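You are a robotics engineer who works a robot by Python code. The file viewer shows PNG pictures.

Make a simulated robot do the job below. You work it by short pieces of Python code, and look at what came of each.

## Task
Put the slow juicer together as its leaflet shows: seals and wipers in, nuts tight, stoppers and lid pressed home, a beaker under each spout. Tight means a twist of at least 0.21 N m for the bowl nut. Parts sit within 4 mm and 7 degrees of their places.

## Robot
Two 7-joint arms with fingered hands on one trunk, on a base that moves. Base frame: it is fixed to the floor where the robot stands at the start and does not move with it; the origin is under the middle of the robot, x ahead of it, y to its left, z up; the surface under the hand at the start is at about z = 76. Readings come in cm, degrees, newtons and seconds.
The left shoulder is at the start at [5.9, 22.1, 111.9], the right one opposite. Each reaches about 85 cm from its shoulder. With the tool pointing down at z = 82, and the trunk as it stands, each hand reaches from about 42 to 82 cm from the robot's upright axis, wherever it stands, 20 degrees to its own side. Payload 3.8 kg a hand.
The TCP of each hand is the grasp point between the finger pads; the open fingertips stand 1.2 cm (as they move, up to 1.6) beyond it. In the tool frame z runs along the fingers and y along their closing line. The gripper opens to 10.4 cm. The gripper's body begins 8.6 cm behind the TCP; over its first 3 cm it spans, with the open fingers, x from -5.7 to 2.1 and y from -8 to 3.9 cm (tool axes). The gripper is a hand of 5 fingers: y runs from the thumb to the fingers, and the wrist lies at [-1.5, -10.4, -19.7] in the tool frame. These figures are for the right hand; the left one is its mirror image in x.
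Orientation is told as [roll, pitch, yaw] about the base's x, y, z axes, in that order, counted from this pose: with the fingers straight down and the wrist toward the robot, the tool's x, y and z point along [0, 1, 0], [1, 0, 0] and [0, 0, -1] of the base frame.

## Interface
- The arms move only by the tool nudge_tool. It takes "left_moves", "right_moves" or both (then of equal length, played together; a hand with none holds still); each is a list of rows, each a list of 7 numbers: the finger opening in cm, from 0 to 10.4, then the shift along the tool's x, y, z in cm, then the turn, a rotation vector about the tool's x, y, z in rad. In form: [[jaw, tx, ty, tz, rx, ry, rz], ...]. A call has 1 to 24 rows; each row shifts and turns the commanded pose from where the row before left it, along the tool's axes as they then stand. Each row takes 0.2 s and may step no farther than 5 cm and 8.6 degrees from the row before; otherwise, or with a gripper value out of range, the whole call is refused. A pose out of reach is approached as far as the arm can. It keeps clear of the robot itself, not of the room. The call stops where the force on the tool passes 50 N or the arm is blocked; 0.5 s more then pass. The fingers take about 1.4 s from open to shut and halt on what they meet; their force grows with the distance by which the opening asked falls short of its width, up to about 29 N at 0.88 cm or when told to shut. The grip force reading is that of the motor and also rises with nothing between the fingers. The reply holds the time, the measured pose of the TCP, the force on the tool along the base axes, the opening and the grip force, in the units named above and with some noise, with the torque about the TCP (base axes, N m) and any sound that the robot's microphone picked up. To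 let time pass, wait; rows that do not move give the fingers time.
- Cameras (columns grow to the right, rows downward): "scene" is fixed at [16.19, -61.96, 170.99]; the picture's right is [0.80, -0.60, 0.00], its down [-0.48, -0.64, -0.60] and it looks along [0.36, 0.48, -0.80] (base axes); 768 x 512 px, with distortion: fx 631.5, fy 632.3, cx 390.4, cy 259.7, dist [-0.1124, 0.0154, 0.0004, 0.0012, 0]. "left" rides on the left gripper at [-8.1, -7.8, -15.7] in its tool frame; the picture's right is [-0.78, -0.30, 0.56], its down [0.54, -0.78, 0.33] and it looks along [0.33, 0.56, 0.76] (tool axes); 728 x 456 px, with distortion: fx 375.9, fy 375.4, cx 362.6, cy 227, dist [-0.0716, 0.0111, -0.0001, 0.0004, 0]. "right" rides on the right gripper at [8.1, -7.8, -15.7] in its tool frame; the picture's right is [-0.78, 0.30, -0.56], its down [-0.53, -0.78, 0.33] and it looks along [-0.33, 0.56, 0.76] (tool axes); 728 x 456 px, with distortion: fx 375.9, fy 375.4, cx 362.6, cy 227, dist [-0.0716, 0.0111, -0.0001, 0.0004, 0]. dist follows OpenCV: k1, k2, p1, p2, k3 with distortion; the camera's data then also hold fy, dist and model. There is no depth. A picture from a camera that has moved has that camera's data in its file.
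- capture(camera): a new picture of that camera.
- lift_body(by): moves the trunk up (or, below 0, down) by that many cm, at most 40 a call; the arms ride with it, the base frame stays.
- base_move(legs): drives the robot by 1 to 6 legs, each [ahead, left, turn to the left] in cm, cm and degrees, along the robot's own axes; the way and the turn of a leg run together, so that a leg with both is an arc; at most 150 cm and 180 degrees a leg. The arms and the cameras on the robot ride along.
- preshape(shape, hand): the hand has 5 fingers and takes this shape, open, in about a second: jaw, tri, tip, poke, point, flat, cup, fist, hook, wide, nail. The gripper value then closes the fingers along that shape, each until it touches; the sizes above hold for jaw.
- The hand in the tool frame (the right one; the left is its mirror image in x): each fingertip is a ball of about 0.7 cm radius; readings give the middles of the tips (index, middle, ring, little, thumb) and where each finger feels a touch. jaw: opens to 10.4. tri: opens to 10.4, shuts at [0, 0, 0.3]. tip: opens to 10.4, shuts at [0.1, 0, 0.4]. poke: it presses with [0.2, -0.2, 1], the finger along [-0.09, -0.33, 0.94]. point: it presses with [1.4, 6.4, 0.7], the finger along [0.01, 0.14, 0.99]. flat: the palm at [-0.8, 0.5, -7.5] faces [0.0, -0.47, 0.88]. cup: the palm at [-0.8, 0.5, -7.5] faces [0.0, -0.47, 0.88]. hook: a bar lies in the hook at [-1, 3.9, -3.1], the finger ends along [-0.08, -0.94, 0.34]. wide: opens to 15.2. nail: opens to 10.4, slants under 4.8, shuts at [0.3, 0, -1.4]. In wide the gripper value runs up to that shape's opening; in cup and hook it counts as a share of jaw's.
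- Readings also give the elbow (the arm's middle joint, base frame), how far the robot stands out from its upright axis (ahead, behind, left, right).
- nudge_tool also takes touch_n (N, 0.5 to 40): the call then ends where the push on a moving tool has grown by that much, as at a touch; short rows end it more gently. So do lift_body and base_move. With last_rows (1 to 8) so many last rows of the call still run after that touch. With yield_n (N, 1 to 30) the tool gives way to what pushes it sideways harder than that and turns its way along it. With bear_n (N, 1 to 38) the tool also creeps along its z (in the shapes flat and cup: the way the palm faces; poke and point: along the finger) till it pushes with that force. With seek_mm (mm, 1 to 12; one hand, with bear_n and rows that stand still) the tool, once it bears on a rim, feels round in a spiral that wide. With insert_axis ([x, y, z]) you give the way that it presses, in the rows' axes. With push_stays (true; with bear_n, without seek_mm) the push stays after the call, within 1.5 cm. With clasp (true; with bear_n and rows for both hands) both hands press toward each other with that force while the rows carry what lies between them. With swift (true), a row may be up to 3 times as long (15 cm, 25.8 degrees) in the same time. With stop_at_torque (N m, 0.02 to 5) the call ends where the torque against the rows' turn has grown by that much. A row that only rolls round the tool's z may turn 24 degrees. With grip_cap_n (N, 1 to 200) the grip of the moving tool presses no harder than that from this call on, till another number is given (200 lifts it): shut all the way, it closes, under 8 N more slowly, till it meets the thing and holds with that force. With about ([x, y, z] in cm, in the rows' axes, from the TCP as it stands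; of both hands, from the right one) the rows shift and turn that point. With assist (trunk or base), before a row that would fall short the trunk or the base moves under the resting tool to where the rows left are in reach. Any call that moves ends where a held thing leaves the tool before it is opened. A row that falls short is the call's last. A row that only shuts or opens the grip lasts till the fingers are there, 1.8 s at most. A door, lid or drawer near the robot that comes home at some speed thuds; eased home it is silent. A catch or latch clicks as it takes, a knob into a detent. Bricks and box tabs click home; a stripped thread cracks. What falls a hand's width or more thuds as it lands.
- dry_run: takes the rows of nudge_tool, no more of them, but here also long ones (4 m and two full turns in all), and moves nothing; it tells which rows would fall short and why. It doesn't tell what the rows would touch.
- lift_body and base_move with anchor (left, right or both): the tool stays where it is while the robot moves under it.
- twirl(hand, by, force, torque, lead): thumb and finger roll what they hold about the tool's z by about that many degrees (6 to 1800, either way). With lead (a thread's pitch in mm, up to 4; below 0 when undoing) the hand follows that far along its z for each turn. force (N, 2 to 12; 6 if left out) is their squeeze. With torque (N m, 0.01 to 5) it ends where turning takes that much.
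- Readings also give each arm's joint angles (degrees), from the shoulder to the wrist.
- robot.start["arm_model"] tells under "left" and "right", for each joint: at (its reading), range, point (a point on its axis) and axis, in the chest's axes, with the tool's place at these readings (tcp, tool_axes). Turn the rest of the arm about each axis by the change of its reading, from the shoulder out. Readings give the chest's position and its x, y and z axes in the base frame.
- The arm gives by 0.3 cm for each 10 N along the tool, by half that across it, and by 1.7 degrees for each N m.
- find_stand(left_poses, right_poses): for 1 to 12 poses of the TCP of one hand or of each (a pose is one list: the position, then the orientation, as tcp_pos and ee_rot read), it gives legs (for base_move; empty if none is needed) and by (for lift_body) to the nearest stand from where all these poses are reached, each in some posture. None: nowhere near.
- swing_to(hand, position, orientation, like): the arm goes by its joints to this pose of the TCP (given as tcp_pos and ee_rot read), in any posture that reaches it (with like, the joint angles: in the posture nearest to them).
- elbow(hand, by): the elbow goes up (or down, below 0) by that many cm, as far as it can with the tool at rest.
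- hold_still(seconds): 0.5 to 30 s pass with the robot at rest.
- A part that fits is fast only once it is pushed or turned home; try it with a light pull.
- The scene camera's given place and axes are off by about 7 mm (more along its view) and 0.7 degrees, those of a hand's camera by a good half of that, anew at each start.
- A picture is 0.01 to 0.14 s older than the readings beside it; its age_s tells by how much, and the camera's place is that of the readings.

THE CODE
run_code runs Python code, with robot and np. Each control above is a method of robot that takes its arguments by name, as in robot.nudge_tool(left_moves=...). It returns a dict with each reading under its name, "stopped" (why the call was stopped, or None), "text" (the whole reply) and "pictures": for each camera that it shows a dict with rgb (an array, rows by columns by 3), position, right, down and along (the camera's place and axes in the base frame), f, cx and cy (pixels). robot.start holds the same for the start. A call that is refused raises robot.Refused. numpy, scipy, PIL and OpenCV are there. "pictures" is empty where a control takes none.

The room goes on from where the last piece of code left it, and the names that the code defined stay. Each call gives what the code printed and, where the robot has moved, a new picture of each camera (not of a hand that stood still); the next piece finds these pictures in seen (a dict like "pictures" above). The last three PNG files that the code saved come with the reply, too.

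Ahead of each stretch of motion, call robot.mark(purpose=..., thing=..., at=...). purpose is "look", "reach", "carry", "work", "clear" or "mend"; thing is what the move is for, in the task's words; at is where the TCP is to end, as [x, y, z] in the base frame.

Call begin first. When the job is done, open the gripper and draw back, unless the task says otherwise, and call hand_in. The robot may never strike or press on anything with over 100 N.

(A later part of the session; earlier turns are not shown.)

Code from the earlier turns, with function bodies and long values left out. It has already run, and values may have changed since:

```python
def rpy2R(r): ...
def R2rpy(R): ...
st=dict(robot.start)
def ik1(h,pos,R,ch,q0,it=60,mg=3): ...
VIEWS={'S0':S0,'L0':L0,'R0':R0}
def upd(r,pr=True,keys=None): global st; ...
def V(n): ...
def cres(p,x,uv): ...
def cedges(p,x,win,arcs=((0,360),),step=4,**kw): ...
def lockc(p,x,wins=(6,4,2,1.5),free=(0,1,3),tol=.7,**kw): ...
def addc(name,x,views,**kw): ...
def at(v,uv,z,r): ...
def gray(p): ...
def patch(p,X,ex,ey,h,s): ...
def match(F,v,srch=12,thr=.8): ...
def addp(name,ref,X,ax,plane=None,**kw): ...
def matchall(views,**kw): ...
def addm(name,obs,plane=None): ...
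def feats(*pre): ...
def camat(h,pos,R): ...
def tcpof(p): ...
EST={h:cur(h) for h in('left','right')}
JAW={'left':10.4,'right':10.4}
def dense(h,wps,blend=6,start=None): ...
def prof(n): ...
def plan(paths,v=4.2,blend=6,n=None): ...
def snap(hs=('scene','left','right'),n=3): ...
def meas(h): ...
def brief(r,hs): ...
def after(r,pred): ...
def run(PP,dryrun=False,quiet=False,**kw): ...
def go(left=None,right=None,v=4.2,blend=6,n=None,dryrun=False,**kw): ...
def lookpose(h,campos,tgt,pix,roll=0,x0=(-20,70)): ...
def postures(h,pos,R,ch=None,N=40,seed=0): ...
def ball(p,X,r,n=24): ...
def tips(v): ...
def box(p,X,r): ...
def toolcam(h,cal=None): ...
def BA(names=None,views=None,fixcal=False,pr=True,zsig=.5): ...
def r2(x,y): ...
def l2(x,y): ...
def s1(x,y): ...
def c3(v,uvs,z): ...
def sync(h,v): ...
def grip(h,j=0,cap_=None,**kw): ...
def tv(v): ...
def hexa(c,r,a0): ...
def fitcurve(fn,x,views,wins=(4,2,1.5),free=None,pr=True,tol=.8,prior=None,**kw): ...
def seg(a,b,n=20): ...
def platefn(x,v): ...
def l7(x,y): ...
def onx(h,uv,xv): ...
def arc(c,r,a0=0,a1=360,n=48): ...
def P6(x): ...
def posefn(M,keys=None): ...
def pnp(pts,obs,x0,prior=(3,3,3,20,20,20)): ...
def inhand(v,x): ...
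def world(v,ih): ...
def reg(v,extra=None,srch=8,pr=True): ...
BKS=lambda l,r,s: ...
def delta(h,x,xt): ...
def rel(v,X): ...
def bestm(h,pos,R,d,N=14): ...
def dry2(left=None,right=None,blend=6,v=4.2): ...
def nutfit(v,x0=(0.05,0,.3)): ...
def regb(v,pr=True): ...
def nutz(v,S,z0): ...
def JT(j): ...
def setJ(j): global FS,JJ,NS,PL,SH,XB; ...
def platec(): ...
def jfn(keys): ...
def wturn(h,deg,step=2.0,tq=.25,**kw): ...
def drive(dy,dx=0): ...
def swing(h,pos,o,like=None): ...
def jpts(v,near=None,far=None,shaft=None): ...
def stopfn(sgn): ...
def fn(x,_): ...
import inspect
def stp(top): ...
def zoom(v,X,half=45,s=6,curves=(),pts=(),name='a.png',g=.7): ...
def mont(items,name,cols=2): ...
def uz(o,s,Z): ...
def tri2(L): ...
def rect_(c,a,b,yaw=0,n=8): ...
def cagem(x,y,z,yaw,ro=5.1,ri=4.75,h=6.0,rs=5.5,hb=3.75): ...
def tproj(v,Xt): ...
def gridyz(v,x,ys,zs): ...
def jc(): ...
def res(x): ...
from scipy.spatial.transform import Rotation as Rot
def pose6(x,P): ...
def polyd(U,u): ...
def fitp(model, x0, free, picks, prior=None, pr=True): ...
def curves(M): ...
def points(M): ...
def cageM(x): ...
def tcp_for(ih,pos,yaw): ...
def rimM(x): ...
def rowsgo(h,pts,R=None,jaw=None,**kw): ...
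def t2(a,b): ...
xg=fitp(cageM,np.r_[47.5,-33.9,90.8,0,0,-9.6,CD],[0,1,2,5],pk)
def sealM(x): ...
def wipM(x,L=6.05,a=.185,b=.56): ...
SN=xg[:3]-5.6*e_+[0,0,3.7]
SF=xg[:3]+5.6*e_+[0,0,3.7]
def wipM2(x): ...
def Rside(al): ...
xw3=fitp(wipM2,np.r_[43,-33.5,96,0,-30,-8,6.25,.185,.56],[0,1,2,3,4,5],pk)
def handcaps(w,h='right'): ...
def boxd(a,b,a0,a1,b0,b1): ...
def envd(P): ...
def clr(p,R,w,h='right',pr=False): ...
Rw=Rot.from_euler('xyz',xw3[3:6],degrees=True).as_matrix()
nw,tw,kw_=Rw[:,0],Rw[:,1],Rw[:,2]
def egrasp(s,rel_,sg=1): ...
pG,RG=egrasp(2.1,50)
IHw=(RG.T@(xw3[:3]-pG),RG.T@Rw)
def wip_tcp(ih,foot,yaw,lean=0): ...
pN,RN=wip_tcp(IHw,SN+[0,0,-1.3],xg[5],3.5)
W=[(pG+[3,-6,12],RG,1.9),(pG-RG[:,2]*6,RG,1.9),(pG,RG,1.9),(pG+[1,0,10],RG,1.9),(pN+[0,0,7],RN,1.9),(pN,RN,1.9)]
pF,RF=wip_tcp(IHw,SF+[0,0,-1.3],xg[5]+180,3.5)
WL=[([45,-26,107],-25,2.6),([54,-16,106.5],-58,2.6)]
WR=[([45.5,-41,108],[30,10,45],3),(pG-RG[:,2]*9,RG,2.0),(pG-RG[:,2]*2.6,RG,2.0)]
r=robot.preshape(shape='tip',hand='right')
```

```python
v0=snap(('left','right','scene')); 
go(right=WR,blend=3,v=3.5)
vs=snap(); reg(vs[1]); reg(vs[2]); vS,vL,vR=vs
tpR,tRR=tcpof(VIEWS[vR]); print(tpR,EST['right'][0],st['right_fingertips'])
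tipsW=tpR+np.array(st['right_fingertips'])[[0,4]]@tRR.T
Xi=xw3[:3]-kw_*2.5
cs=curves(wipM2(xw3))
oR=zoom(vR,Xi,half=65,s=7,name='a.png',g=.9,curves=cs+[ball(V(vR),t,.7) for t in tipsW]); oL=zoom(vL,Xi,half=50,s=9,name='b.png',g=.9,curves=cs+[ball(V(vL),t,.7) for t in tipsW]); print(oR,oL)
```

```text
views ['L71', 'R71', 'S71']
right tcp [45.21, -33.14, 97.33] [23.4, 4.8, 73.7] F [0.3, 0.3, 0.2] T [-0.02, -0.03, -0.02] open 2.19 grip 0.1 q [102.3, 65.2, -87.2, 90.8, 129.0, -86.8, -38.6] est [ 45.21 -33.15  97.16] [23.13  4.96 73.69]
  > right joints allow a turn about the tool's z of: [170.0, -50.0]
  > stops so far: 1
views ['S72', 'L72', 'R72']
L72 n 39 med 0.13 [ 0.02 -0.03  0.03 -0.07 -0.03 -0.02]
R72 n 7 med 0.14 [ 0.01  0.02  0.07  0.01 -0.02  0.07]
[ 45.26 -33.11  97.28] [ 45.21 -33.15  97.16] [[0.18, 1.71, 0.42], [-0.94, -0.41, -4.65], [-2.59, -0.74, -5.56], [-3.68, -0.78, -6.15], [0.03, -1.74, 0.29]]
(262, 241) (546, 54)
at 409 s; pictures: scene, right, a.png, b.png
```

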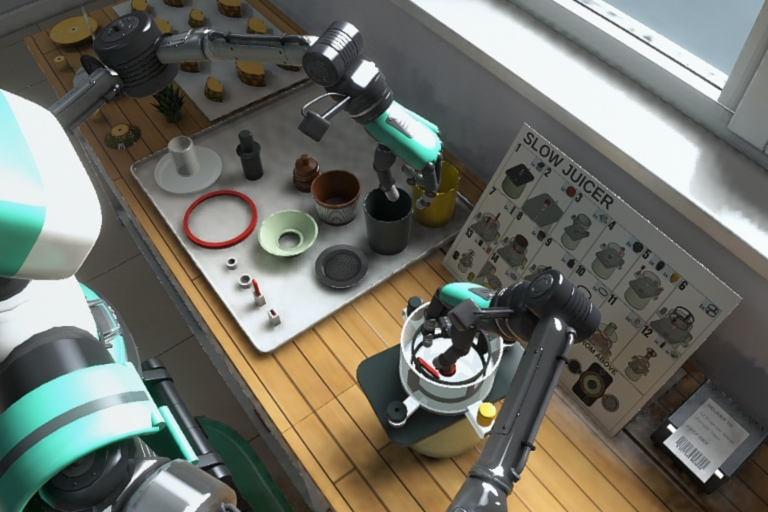

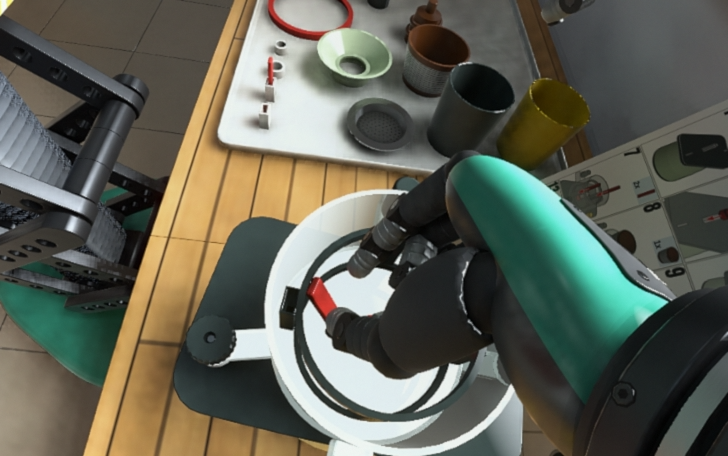

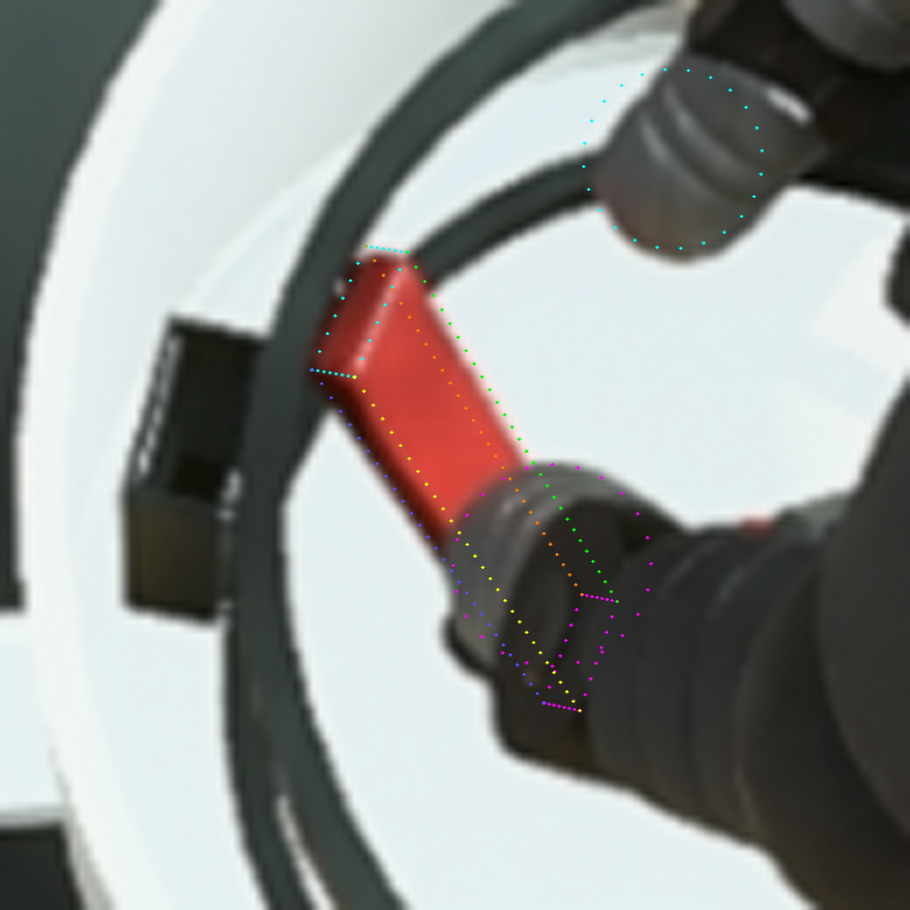

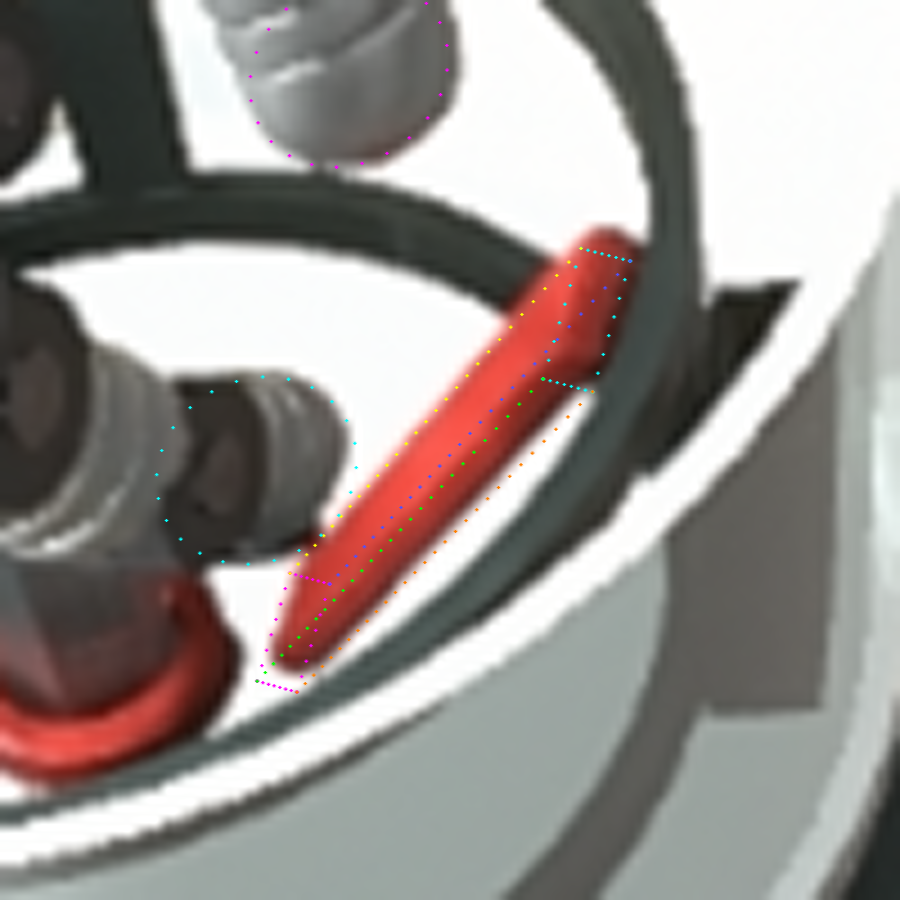

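```python
pk=[(vR,oR,7,dict(pp=(409,256),pm=(356,373),mm=(309,367),mp=(361,250),epp=[(440,305),(480,380),(520,455)],epm=[(390,428),(440,510)],emm=[(340,412),(390,485),(430,540)])),
    (vL,oL,9,dict(pm=(590,226),mm=(642,238),mp=(600,378),pp=(548,362),epm=[(510,305),(420,412),(340,510)],emp=[(540,428),(450,520),(360,612)],bpp=(266,662),bmp=(305,677))),
    ('L70',(392,228),7,dict(pp=(124,592),pm=(218,552),mm=(232,580),mp=(143,624),bpp=(318,419),bpm=(391,396),bmm=(404,418)))]
xw4=fitp(wipM2,xw3,[0,1,2,3,4,5],pk)
xw4b=fitp(wipM2,xw3,[0,1,2,3,4,5],pk[:2])
xw4c=fitp(wipM2,xw3,[0,1,2,3,4,5,6,7,8],pk)
for x in(xw3,xw4,xw4b,xw4c):
    Rw=Rot.from_euler('xyz',x[3:6],degrees=True).as_matrix(); P=x[:3]-Rw[:,2]*2.1
    print(P,'tool',(P-tpR)@tRR,'n',Rw[:,0]@tRR,'t',Rw[:,1]@tRR,'ball offsets',(tipsW-P)@Rw[:,0])
T=[VIEWS[v]['st']['right_fingertips'] for v in VIEWS if 'right_fingertips' in VIEWS[v]['st'] and VIEWS[v]['st'].get('right_shape')=='tip']
for v in VIEWS:
    s_=VIEWS[v]['st']
    if v[0]=='L' and s_.get('left_shape')=='tip': print(v,s_['left_opening'],s_['left_fingertips'][0],s_['left_fingertips'][4])
```

```text
fit [ 43.1  -32.72  96.39  -6.26 -26.57 -13.09   6.25   0.18   0.56] rms 0.55 max 1.41
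fit [ 43.11 -32.73  96.4   -6.56 -26.43 -12.82   6.25   0.18   0.56] rms 0.45 max 1.13
fit [ 43.1  -32.73  96.37  -5.89 -26.67 -13.76   6.2    0.19   0.54] rms 0.52 max 1.37
[ 44.   -33.11  94.36] tool [-0.06 -0.11  3.18] n [-0.64  0.   -0.77] t [-0.  1.  0.] ball offsets [1.98 2.16]
[ 43.95 -33.16  94.52] tool [ 0.03 -0.19  3.04] n [-0.64  0.01 -0.77] t [0.   1.   0.02] ball offsets [1.95 2.1 ]
[ 43.96 -33.17  94.53] tool [ 0.03 -0.2   3.03] n [-0.64  0.02 -0.77] t [0.   1.   0.02] ball offsets [1.94 2.07]
[ 43.96 -33.16  94.5 ] tool [ 0.02 -0.19  3.06] n [-0.64  0.   -0.77] t [-0.    1.    0.01] ball offsets [1.93 2.12]
Traceback (most recent call last):
  File "code151", line 10, in <module>
    T=[VIEWS[v]['st']['right_fingertips'] for v in VIEWS if 'right_fingertips' in VIEWS[v]['st'] and VIEWS[v]['st'].get('right_shape')=='tip']
                                                                                  ~~~~~~~~^^^^^^
KeyError: 'st'
at 409 s; pictures: none, as the robot has not moved
```

```python
Rw=Rot.from_euler('xyz',xw4[3:6],degrees=True).as_matrix(); nw,tw,kw_=Rw[:,0],Rw[:,1],Rw[:,2]
Pp=xw4[:3]-kw_*2.1
p0,R0=EST['right']; p0=p0.copy(); R0=R0.copy()
Pe=p0+R0@((Pp-tpR)@tRR)
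R1=Rot.from_rotvec(kw_*np.radians(-3)).as_matrix()@R0
t1=Pe-R1@np.array([.04,-.08,.355])+nw*.02
print(t1,clr(t1,R1,2.0))
go(right=[(t1-R1[:,2]*1.0,R1,2.0),(t1,R1,2.0)],n=8,blend=.5,touch_n=2)
vs=snap(('left','right'),n=4); reg(vs[0]); reg(vs[1]); vL,vR=vs
tpR,tRR=tcpof(VIEWS[vR]); print(tpR,EST['right'][0],st['right_fingertips'])
tipsW=tpR+np.array(st['right_fingertips'])[[0,4]]@tRR.T
print('pinch in tool',(Pp-tpR)@tRR,'ball offsets n,t',(tipsW-Pp)@nw,(tipsW-Pp)@tw)
cs=curves(wipM2(xw4))
oR=zoom(vR,Pp,half=65,s=7,name='a.png',g=.9,curves=cs+[ball(V(vR),t,.7) for t in tipsW]); oL=zoom(vL,Pp,half=50,s=9,name='b.png',g=.9,curves=cs+[ball(V(vL),t,.7) for t in tipsW]); print(oR,oL)
```

```text
[ 44.12 -33.18  94.72] {'ring': (0.08, 4), 'bowl': (1.31, 15), 'shaft': (1.84, 11), 'floor': (2.84, 0), 'post': (0.47, 3)}
right tcp [44.17, -33.33, 94.68] [23.2, 3.6, 71.5] F [-0.2, -1.5, 0.4] T [0.0, 0.02, -0.01] open 2.19 grip 0.0 q [99.4, 68.9, -88.7, 94.9, 128.5, -81.2, -39.6] est [ 44.15 -33.24  94.72] [23.    3.61 71.12]
  > right joints allow a turn about the tool's z of: [210.0, -60.0]
  > stops so far: 1
views ['L73', 'R73']
L73 n 39 med 0.1 [ 0.02 -0.03  0.01 -0.08 -0.04 -0.01]
R73 n 10 med 0.2 [-0.1  -0.1   0.13  0.06 -0.07  0.01]
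[ 44.14 -33.21  94.66] [ 44.15 -33.24  94.72] [[0.18, 1.71, 0.42], [-0.94, -0.41, -4.65], [-2.59, -0.74, -5.56], [-3.68, -0.78, -6.15], [0.03, -1.74, 0.29]]
pinch in tool [ 0.13 -0.01  0.2 ] ball offsets n,t [-0.1  -0.11] [ 1.73 -1.73]
(285, 224) (548, 49)
at 411 s; pictures: scene, right, a.png, b.png
```

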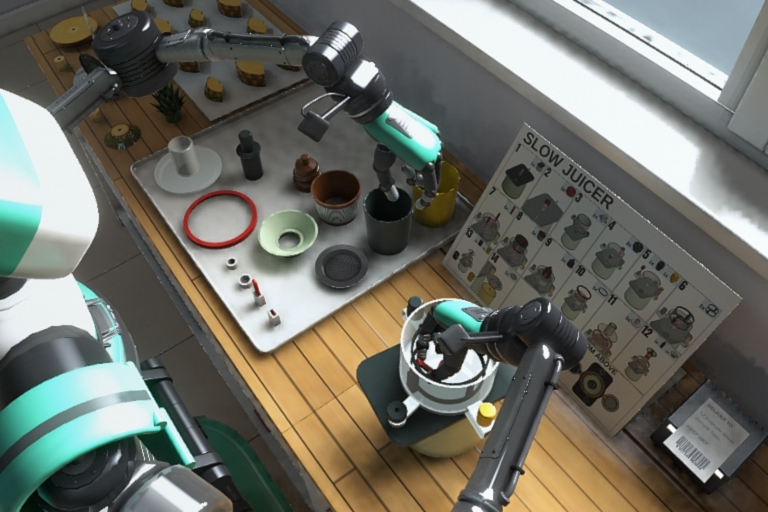

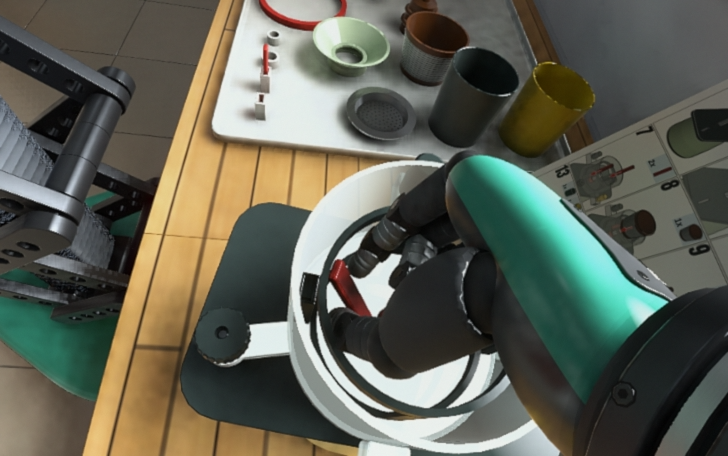

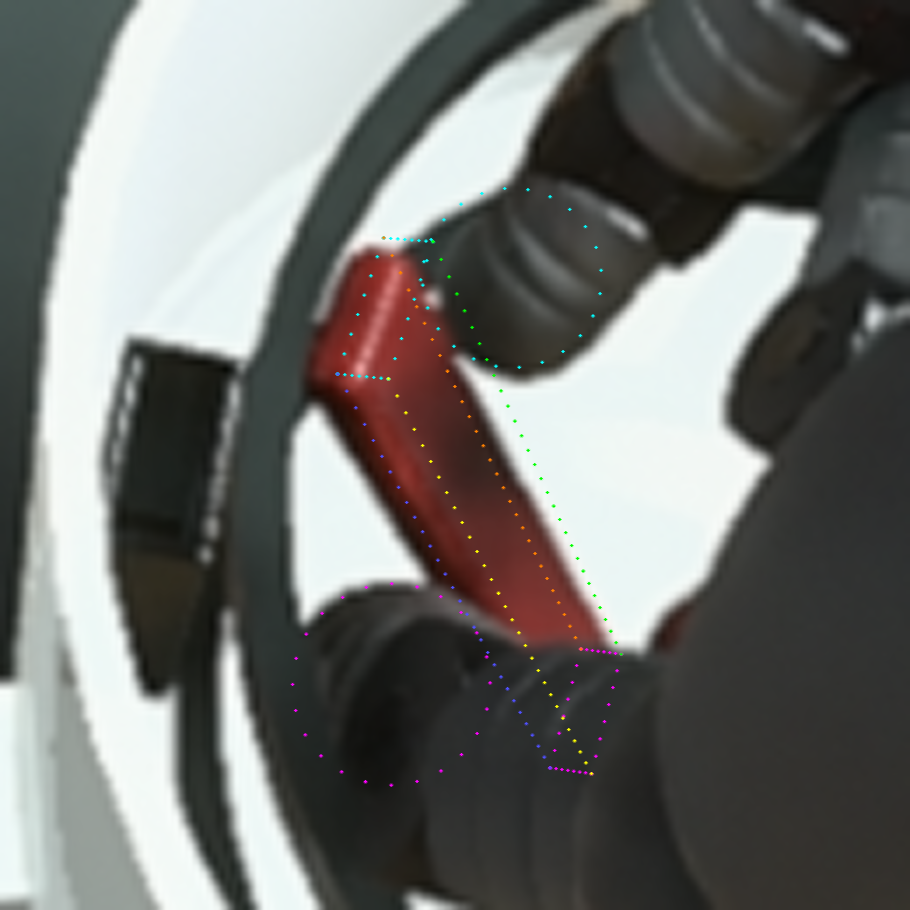

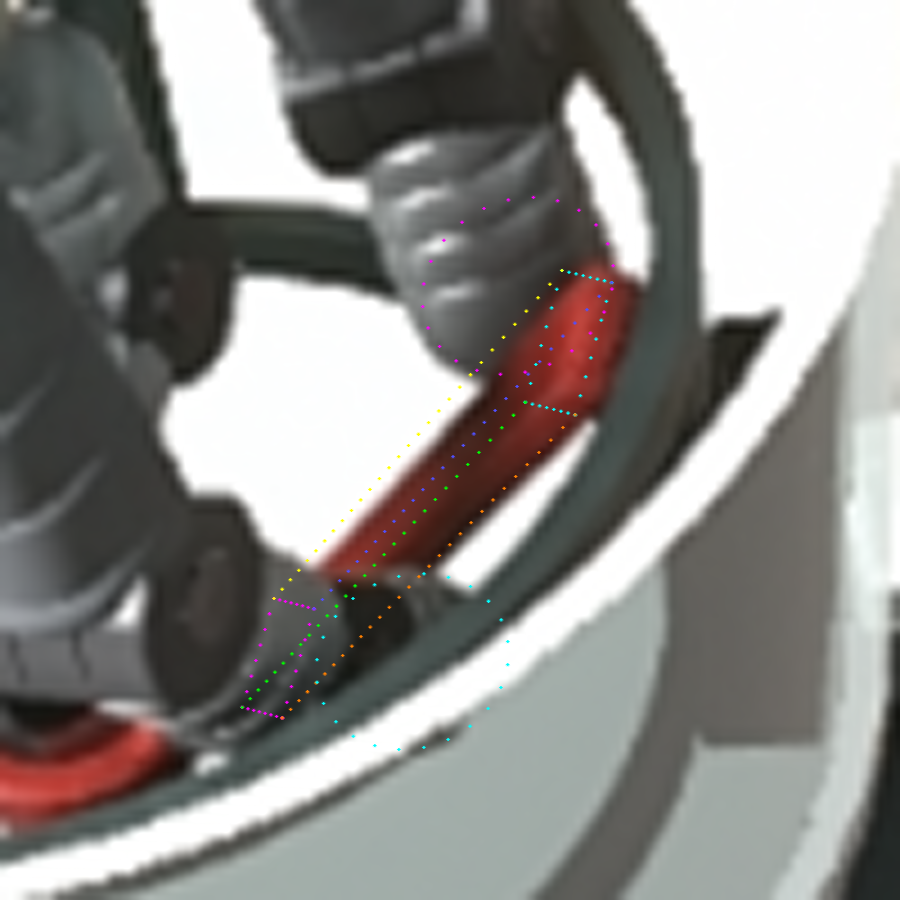

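```python
pk=[(vR,oR,7,dict(pp=(404,252),pm=(356,384),mm=(306,378),mp=(355,244),epp=[(460,368),(520,478),(600,628)],epm=[(400,452),(450,530)],emm=[(330,425),(380,497),(430,570)])),
    (vL,oL,9,dict(pm=(592,262),mm=(643,278),mp=(602,410),epm=[(480,400),(400,482),(325,562)],emp=[(560,448),(500,505),(440,562)]))]
xw5=fitp(wipM2,xw4,[0,1,2,3,4,5],pk)
Rw=Rot.from_euler('xyz',xw5[3:6],degrees=True).as_matrix(); nw,tw,kw_=Rw[:,0],Rw[:,1],Rw[:,2]
Pp=xw5[:3]-kw_*2.1
print('pinch in tool',(Pp-tpR)@tRR,'n',nw@tRR,'t',tw@tRR,'ball offsets n,t,k',(tipsW-Pp)@nw,(tipsW-Pp)@tw,(tipsW-Pp)@kw_)
M=wipM2(xw5); print(M['bmm'],M['bmp'],M['bpp'])
cs=curves(M)
zoom(vR,xw4[:3]-kw_*2.1,half=65,s=7,name='a.png',g=.5,curves=cs); zoom(vL,xw4[:3]-kw_*2.1,half=50,s=9,name='b.png',g=.6,curves=cs)
```

```text
fit [ 42.9  -32.76  96.35  -4.64 -27.41 -14.21   6.25   0.18   0.56] rms 0.5 max 1.14
pinch in tool [ 0.25 -0.06  0.29] n [-0.63  0.04 -0.78] t [0.04 1.   0.02] ball offsets n,t,k [0.02 0.07] [ 1.77 -1.68] [-0.16 -0.15]
[ 45.24 -34.45  90.77] [ 45.55 -33.38  90.69] [ 45.87 -33.46  90.86]
at 411 s; pictures: a.png, b.png
```

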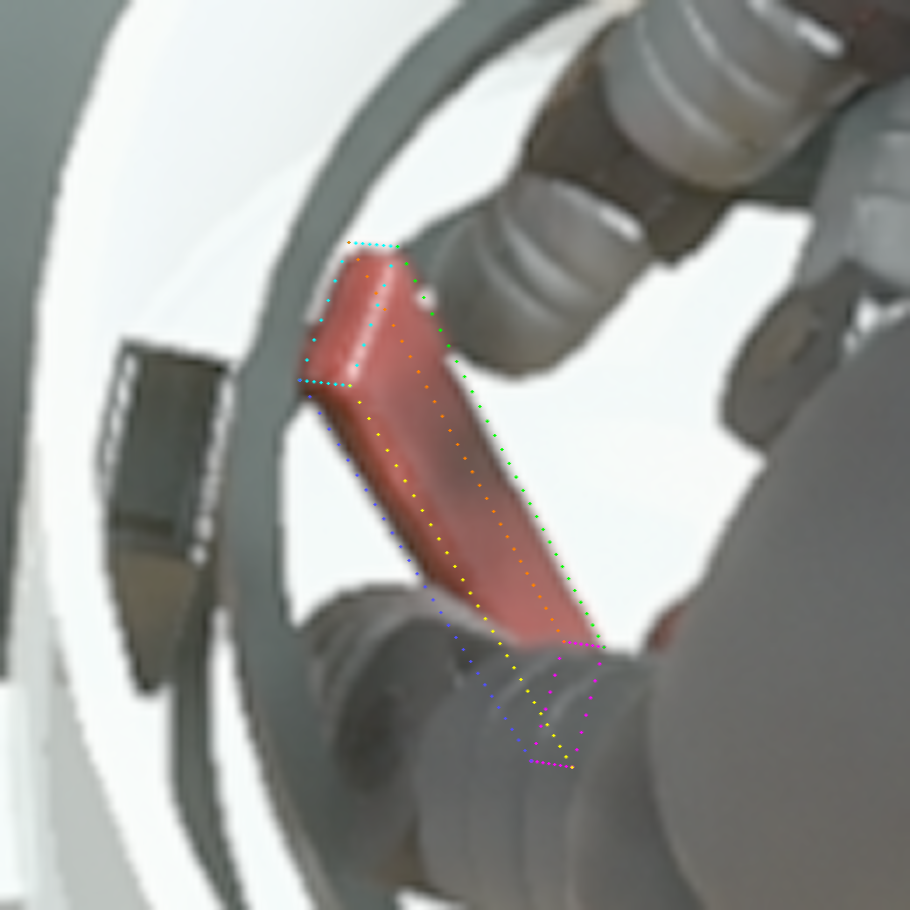

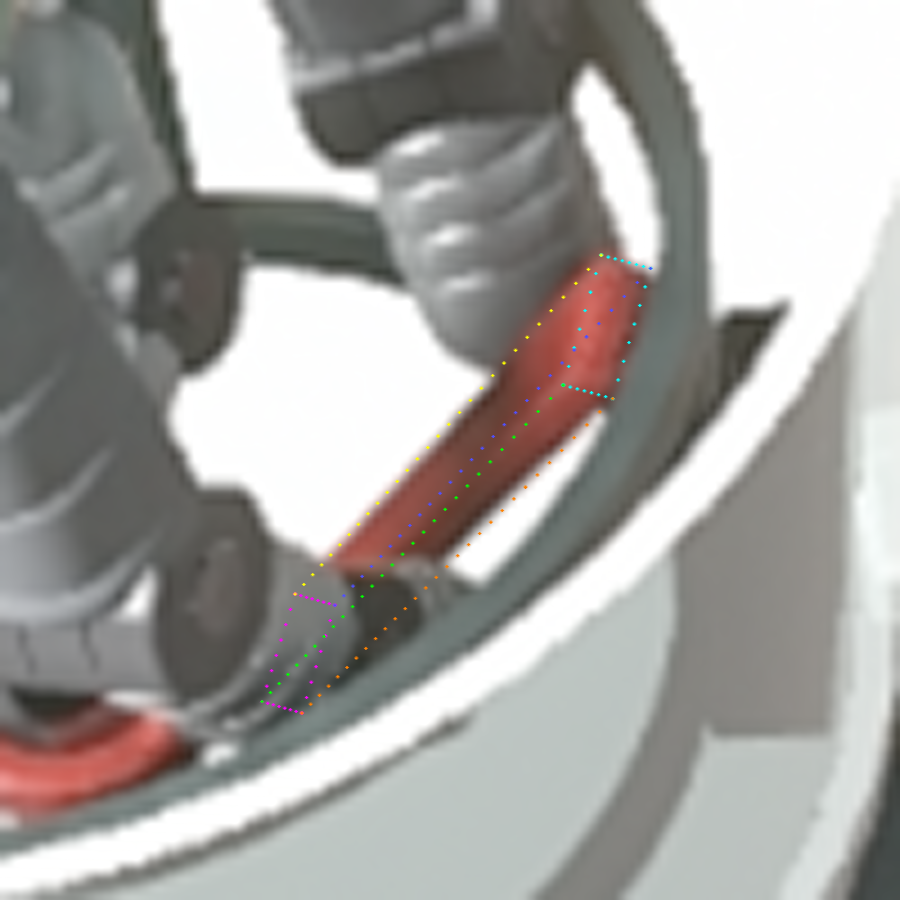

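```python
grip('right',0,4)
vs=snap(('left','right'),n=3); reg(vs[0]); reg(vs[1]); vL,vR=vs
tpR,tRR=tcpof(VIEWS[vR])
tipsW=tpR+np.array(st['right_fingertips'])[[0,4]]@tRR.T
print('ball offsets n,t,k',(tipsW-Pp)@nw,(tipsW-Pp)@tw,(tipsW-Pp)@kw_)
cs=curves(wipM2(xw5))
oR=zoom(vR,Pp,half=65,s=7,name='a.png',g=.6,curves=cs); oL=zoom(vL,Pp,half=50,s=9,name='b.png',g=.7,curves=cs); print(oR,oL)
```

```text
right tcp [44.21, -33.34, 94.7] [23.2, 3.6, 71.2] F [-0.1, -0.2, 0.5] T [0.03, -0.01, 0.0] open 1.26 grip 3.9 q [99.4, 68.9, -88.7, 94.9, 128.5, -81.2, -39.5] est [ 44.19 -33.28  94.72] [23.05  3.61 71.14]
  > left_mean force: [-0.03, -0.15, -0.11]
  > right_mean force: [0.17, -0.04, -0.01]
  > right_touch: [[0.11, 0.58, 0.31], -, -, -, [0.17, -0.57, 0.31]]
  > right joints allow a turn about the tool's z of: [210.0, -60.0]
  > stops so far: 1
[[0.13, 1.06, 0.47], [-0.95, -0.41, -5.05], [-2.46, -0.73, -5.85], [-3.58, -0.79, -6.56], [0.03, -1.15, 0.18]]
views ['L74', 'R74']
L74 n 39 med 0.13 [ 0.02 -0.03  0.02 -0.08 -0.03 -0.02]
R74 n 11 med 0.21 [-0.05 -0.1   0.17  0.06 -0.08 -0.  ]
ball offsets n,t,k [0.05 0.24] [ 1.15 -1.06] [-0.27 -0.14]
(281, 224) (551, 49)
at 412 s; pictures: scene, right, a.png, b.png
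```

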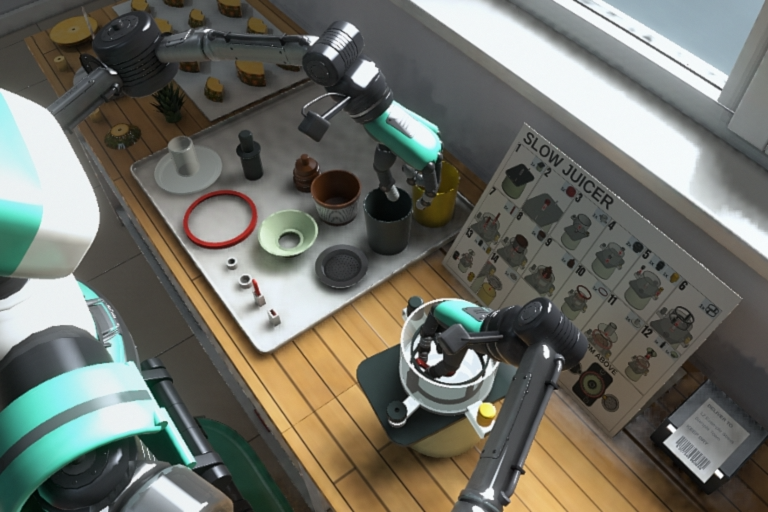

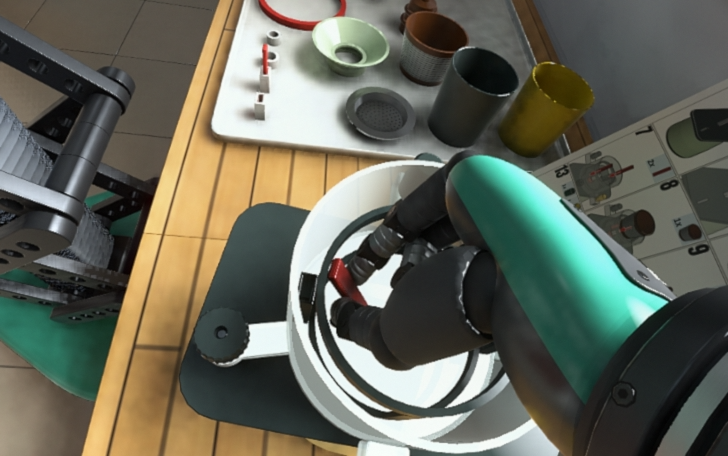

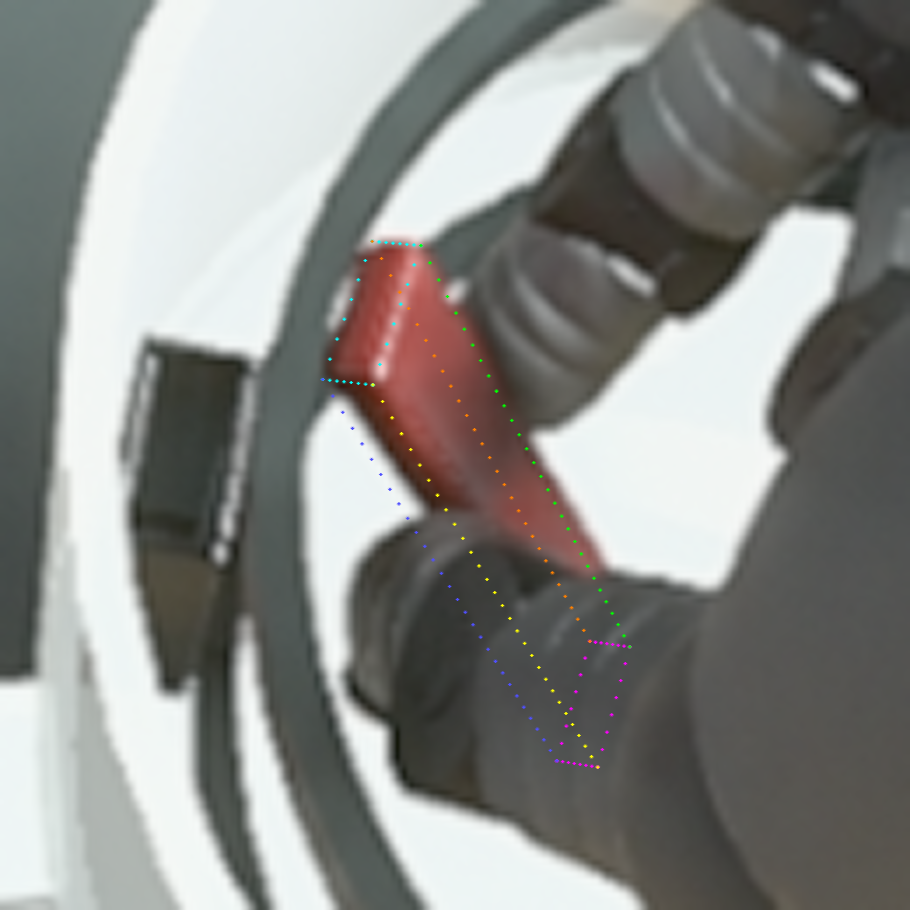

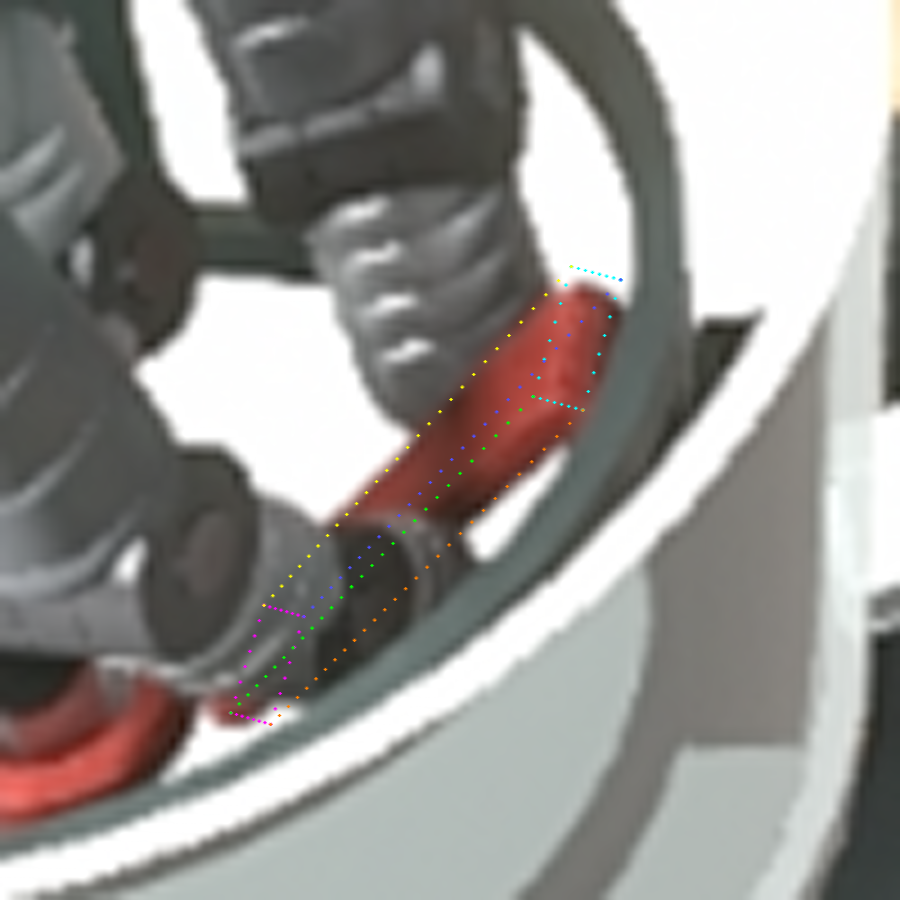

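```python
robot.mark(purpose='mend',thing='wiper',at=[42.3,-33.3,97.8])
p0,R0=EST['right']; p0=p0.copy(); R0=R0.copy()
go(right=[(p0+[.18,-.03,.5],R0),(p0+[.25,-.05,1.5],R0)],n=3,blend=.3)
vs=snap(('left','right'),n=3); reg(vs[0]); reg(vs[1]); vL,vR=vs
tpR,tRR=tcpof(VIEWS[vR]); print(st['right_fingertips'])
ih=inhand('R74',xw5[:6]); xx=np.r_[world(vR,ih),xw5[6:]]
cs=curves(wipM2(xx)); Pq=Pp+[.25,0,1.5]
oR=zoom(vR,Pq,half=65,s=7,name='a.png',g=.6,curves=cs); oL=zoom(vL,Pq,half=50,s=9,name='b.png',g=.7,curves=cs); print(oR,oL)
```

```text
right tcp [44.41, -33.34, 96.33] [23.2, 3.6, 71.2] F [-1.2, -0.1, 0.2] T [-0.02, -0.01, 0.01] open 1.22 grip 4.0 q [100.5, 68.5, -87.5, 94.3, 128.9, -83.0, -38.3] est [ 44.43 -33.33  96.24] [23.09  3.58 71.17]
  > right_touch: [[0.08, 0.58, 0.28], -, -, -, [0.07, -0.64, 0.34]]
  > right joints allow a turn about the tool's z of: [200.0, -60.0]
  > stops so far: 1
views ['L75', 'R75']
L75 n 39 med 0.13 [ 0.02 -0.03  0.03 -0.08 -0.03 -0.02]
R75 n 9 med 0.18 [-0.03 -0.05  0.1   0.   -0.06 -0.02]
[[0.1, 1.07, 0.31], [-0.82, -0.28, -5.43], [-2.48, -0.64, -6.23], [-3.55, -0.78, -6.61], [0.04, -1.14, 0.3]]
(282, 224) (545, 38)
at 413 s; pictures: scene, right, a.png, b.png
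```

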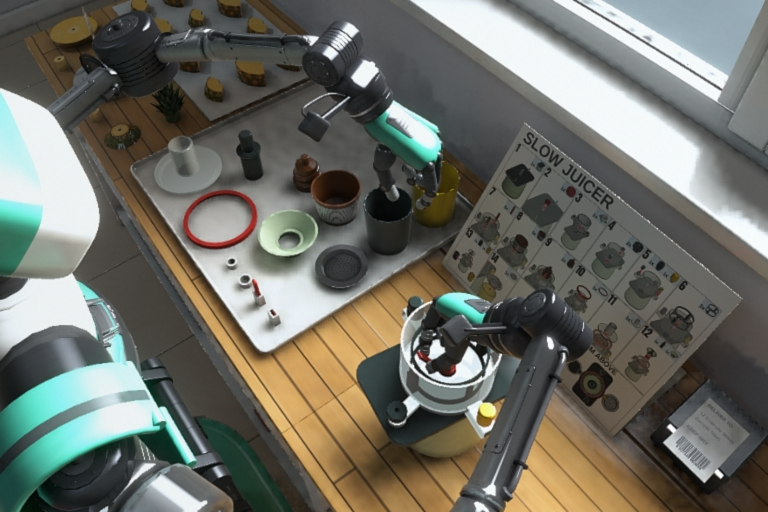

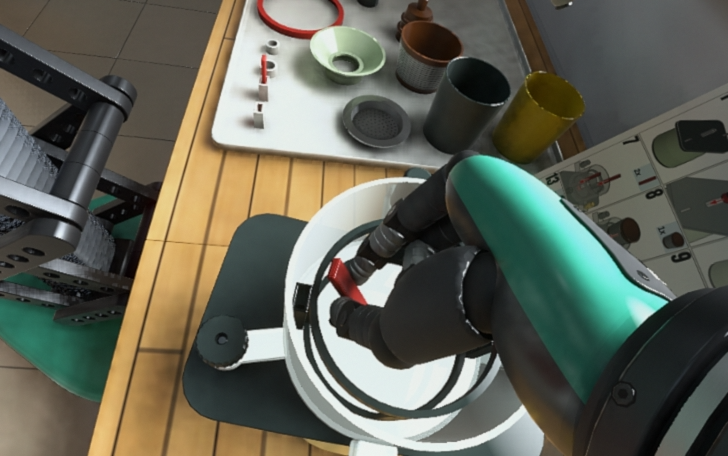

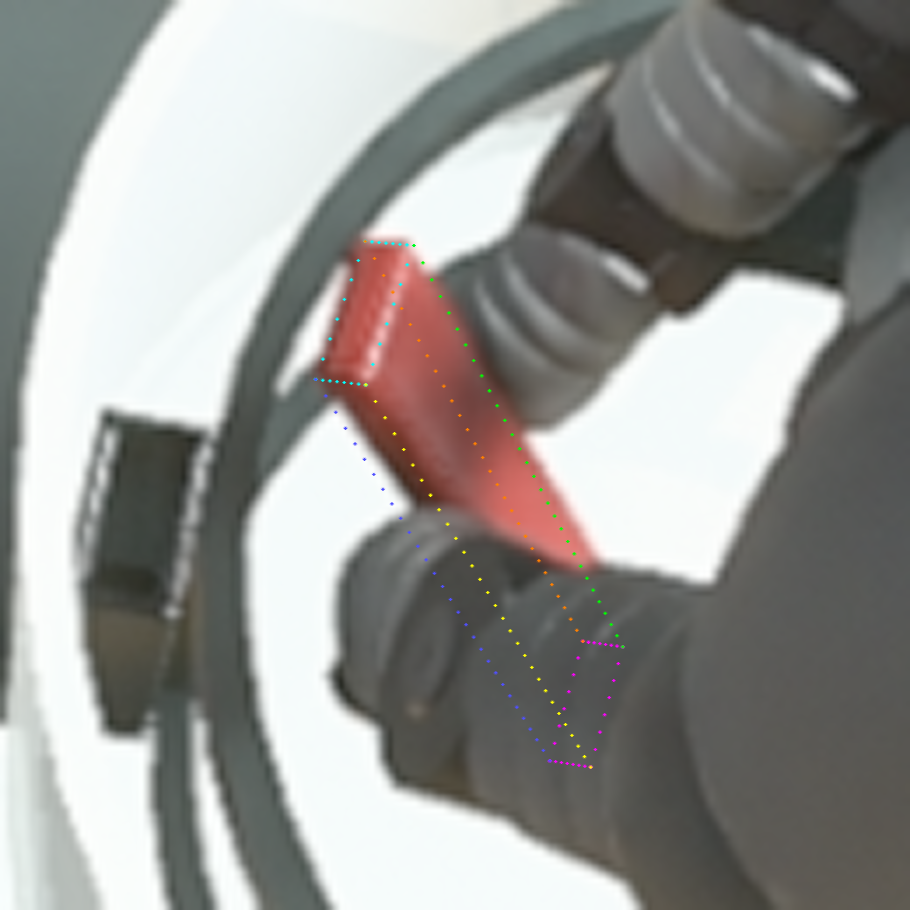

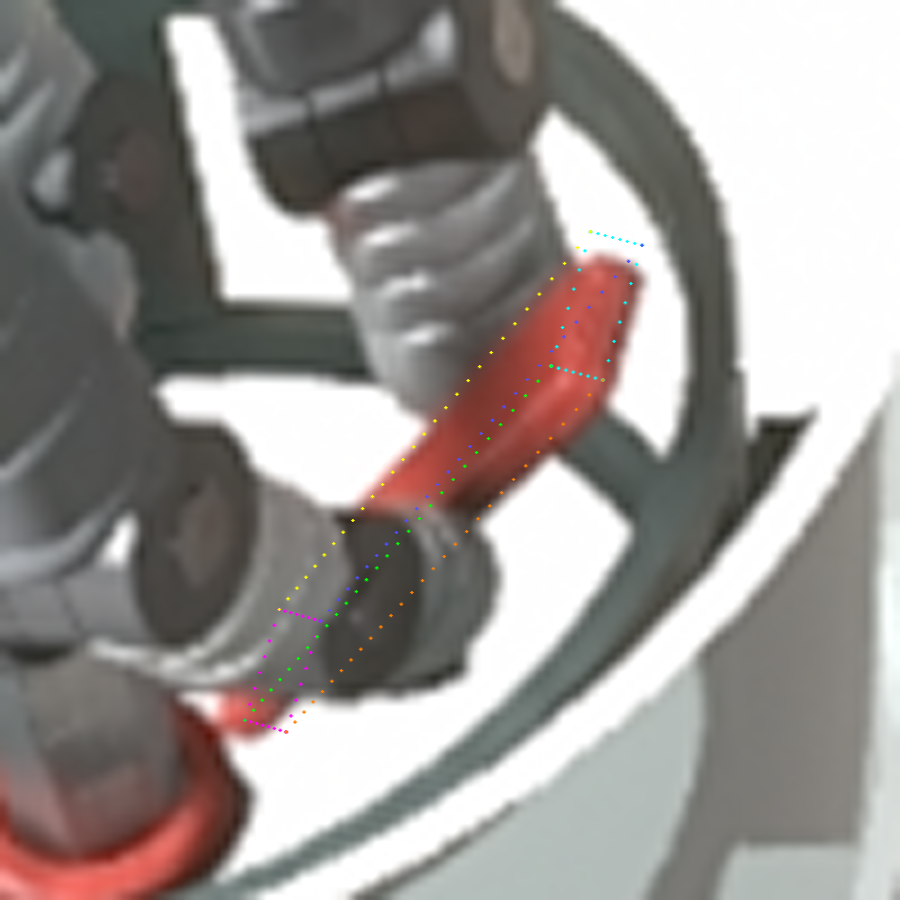

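```python
pk=[(vR,oR,7,dict(pp=(411,240),pm=(371,382),mm=(320,374),mp=(357,238),epp=[(450,305),(520,428),(595,560)],emm=[(340,410),(380,462),(410,503)])),
    (vL,oL,9,dict(pm=(598,253),mm=(648,268),mp=(606,402),epm=[(530,315),(440,415),(365,497)],emp=[(570,447),(490,510)],bpp=(215,715),bmp=(255,740)))]
xw6=fitp(wipM2,xx,[0,1,2,3,4,5],pk)
IHw=inhand(vR,xw6[:6]); print(IHw)
pkc=[(vR,oR,7,dict(ol=(105,409),il=(214,432),orr=(75,585),ir=(181,616),br=(106,732),ti=[(245,530),(262,700),(320,880),(290,350),(370,225),(520,90),(660,12)],to=[(570,10),(420,110),(300,245),(232,375)])),
     (vL,oL,9,dict(orr=(819,411),ti=[(688,350),(660,220),(580,125),(640,520),(560,630),(400,770)],to=[(735,350),(700,170),(590,20),(480,760)]))]
xg2=fitp(cageM,xg,[0,1,2,5],pkc)
e_=np.array([np.cos(np.radians(xg2[5])),np.sin(np.radians(xg2[5])),0])
SN=xg2[:3]-5.6*e_+[0,0,3.82]; print(SN)
Mc=cageM(xg2); cs=curves(wipM2(xw6))+[Mc['to'],Mc['ti'],Mc['nbox']]
zoom(vR,Pq,half=65,s=7,name='a.png',g=.6,curves=cs); zoom(vL,Pq,half=50,s=9,name='b.png',g=.7,curves=cs)
pH,RH=wip_tcp(IHw,SN+[0,0,2.7],xg2[5],3.0); print(pH,R2rpy(RH))
p0,R0=EST['right']
Rm=(Rot.from_matrix(R0)*Rot.from_rotvec((Rot.from_matrix(R0).inv()*Rot.from_matrix(RH)).as_rotvec()*.6)).as_matrix()
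W=[(p0+[-.1,0,3],R0),(np.array([43.7,-33.3,102.3]),Rm),(pH+[.5,0,.5],RH),(pH,RH)]
for p_,R_ in W:
    top=p_+R_@IHw[0]; foot=top-(R_@IHw[1])[:,2]*6.25; print(foot,np.hypot(*(foot[:2]-xg2[:2])).round(2),min(v[0] for v in clr(p_,R_,1.0).values()))
dry2(right=W+[(pH-[0,0,4],RH)],blend=1)
```

```text
fit [ 43.06 -32.71  97.75  -5.95 -30.03 -11.86   6.25   0.18   0.56] rms 0.48 max 1.18
(array([ 1.93, -0.02, -0.89]), array([[-0.59,  0.05,  0.8 ],
       [ 0.07,  1.  , -0.01],
       [-0.8 ,  0.05, -0.59]]))
fit [ 47.31 -34.02  90.75   0.     0.    -8.11   5.17   4.83   5.64   0.68   5.16   6.04   0.77   3.82] rms 1.92 max 7.48
[ 41.77 -33.23  94.57]
[ 42.4  -33.35 101.41] [56.61  0.73 77.72]
[ 45.92 -34.09  95.44] 1.4 1.89
[ 43.98 -33.51  98.13] 3.37 3.4
[ 42.27 -33.23  97.77] 5.11 2.75
[ 41.77 -33.23  97.27] 5.6 2.12
9 ['every row is in reach']
at 413 s; pictures: scene, a.png, b.png
```

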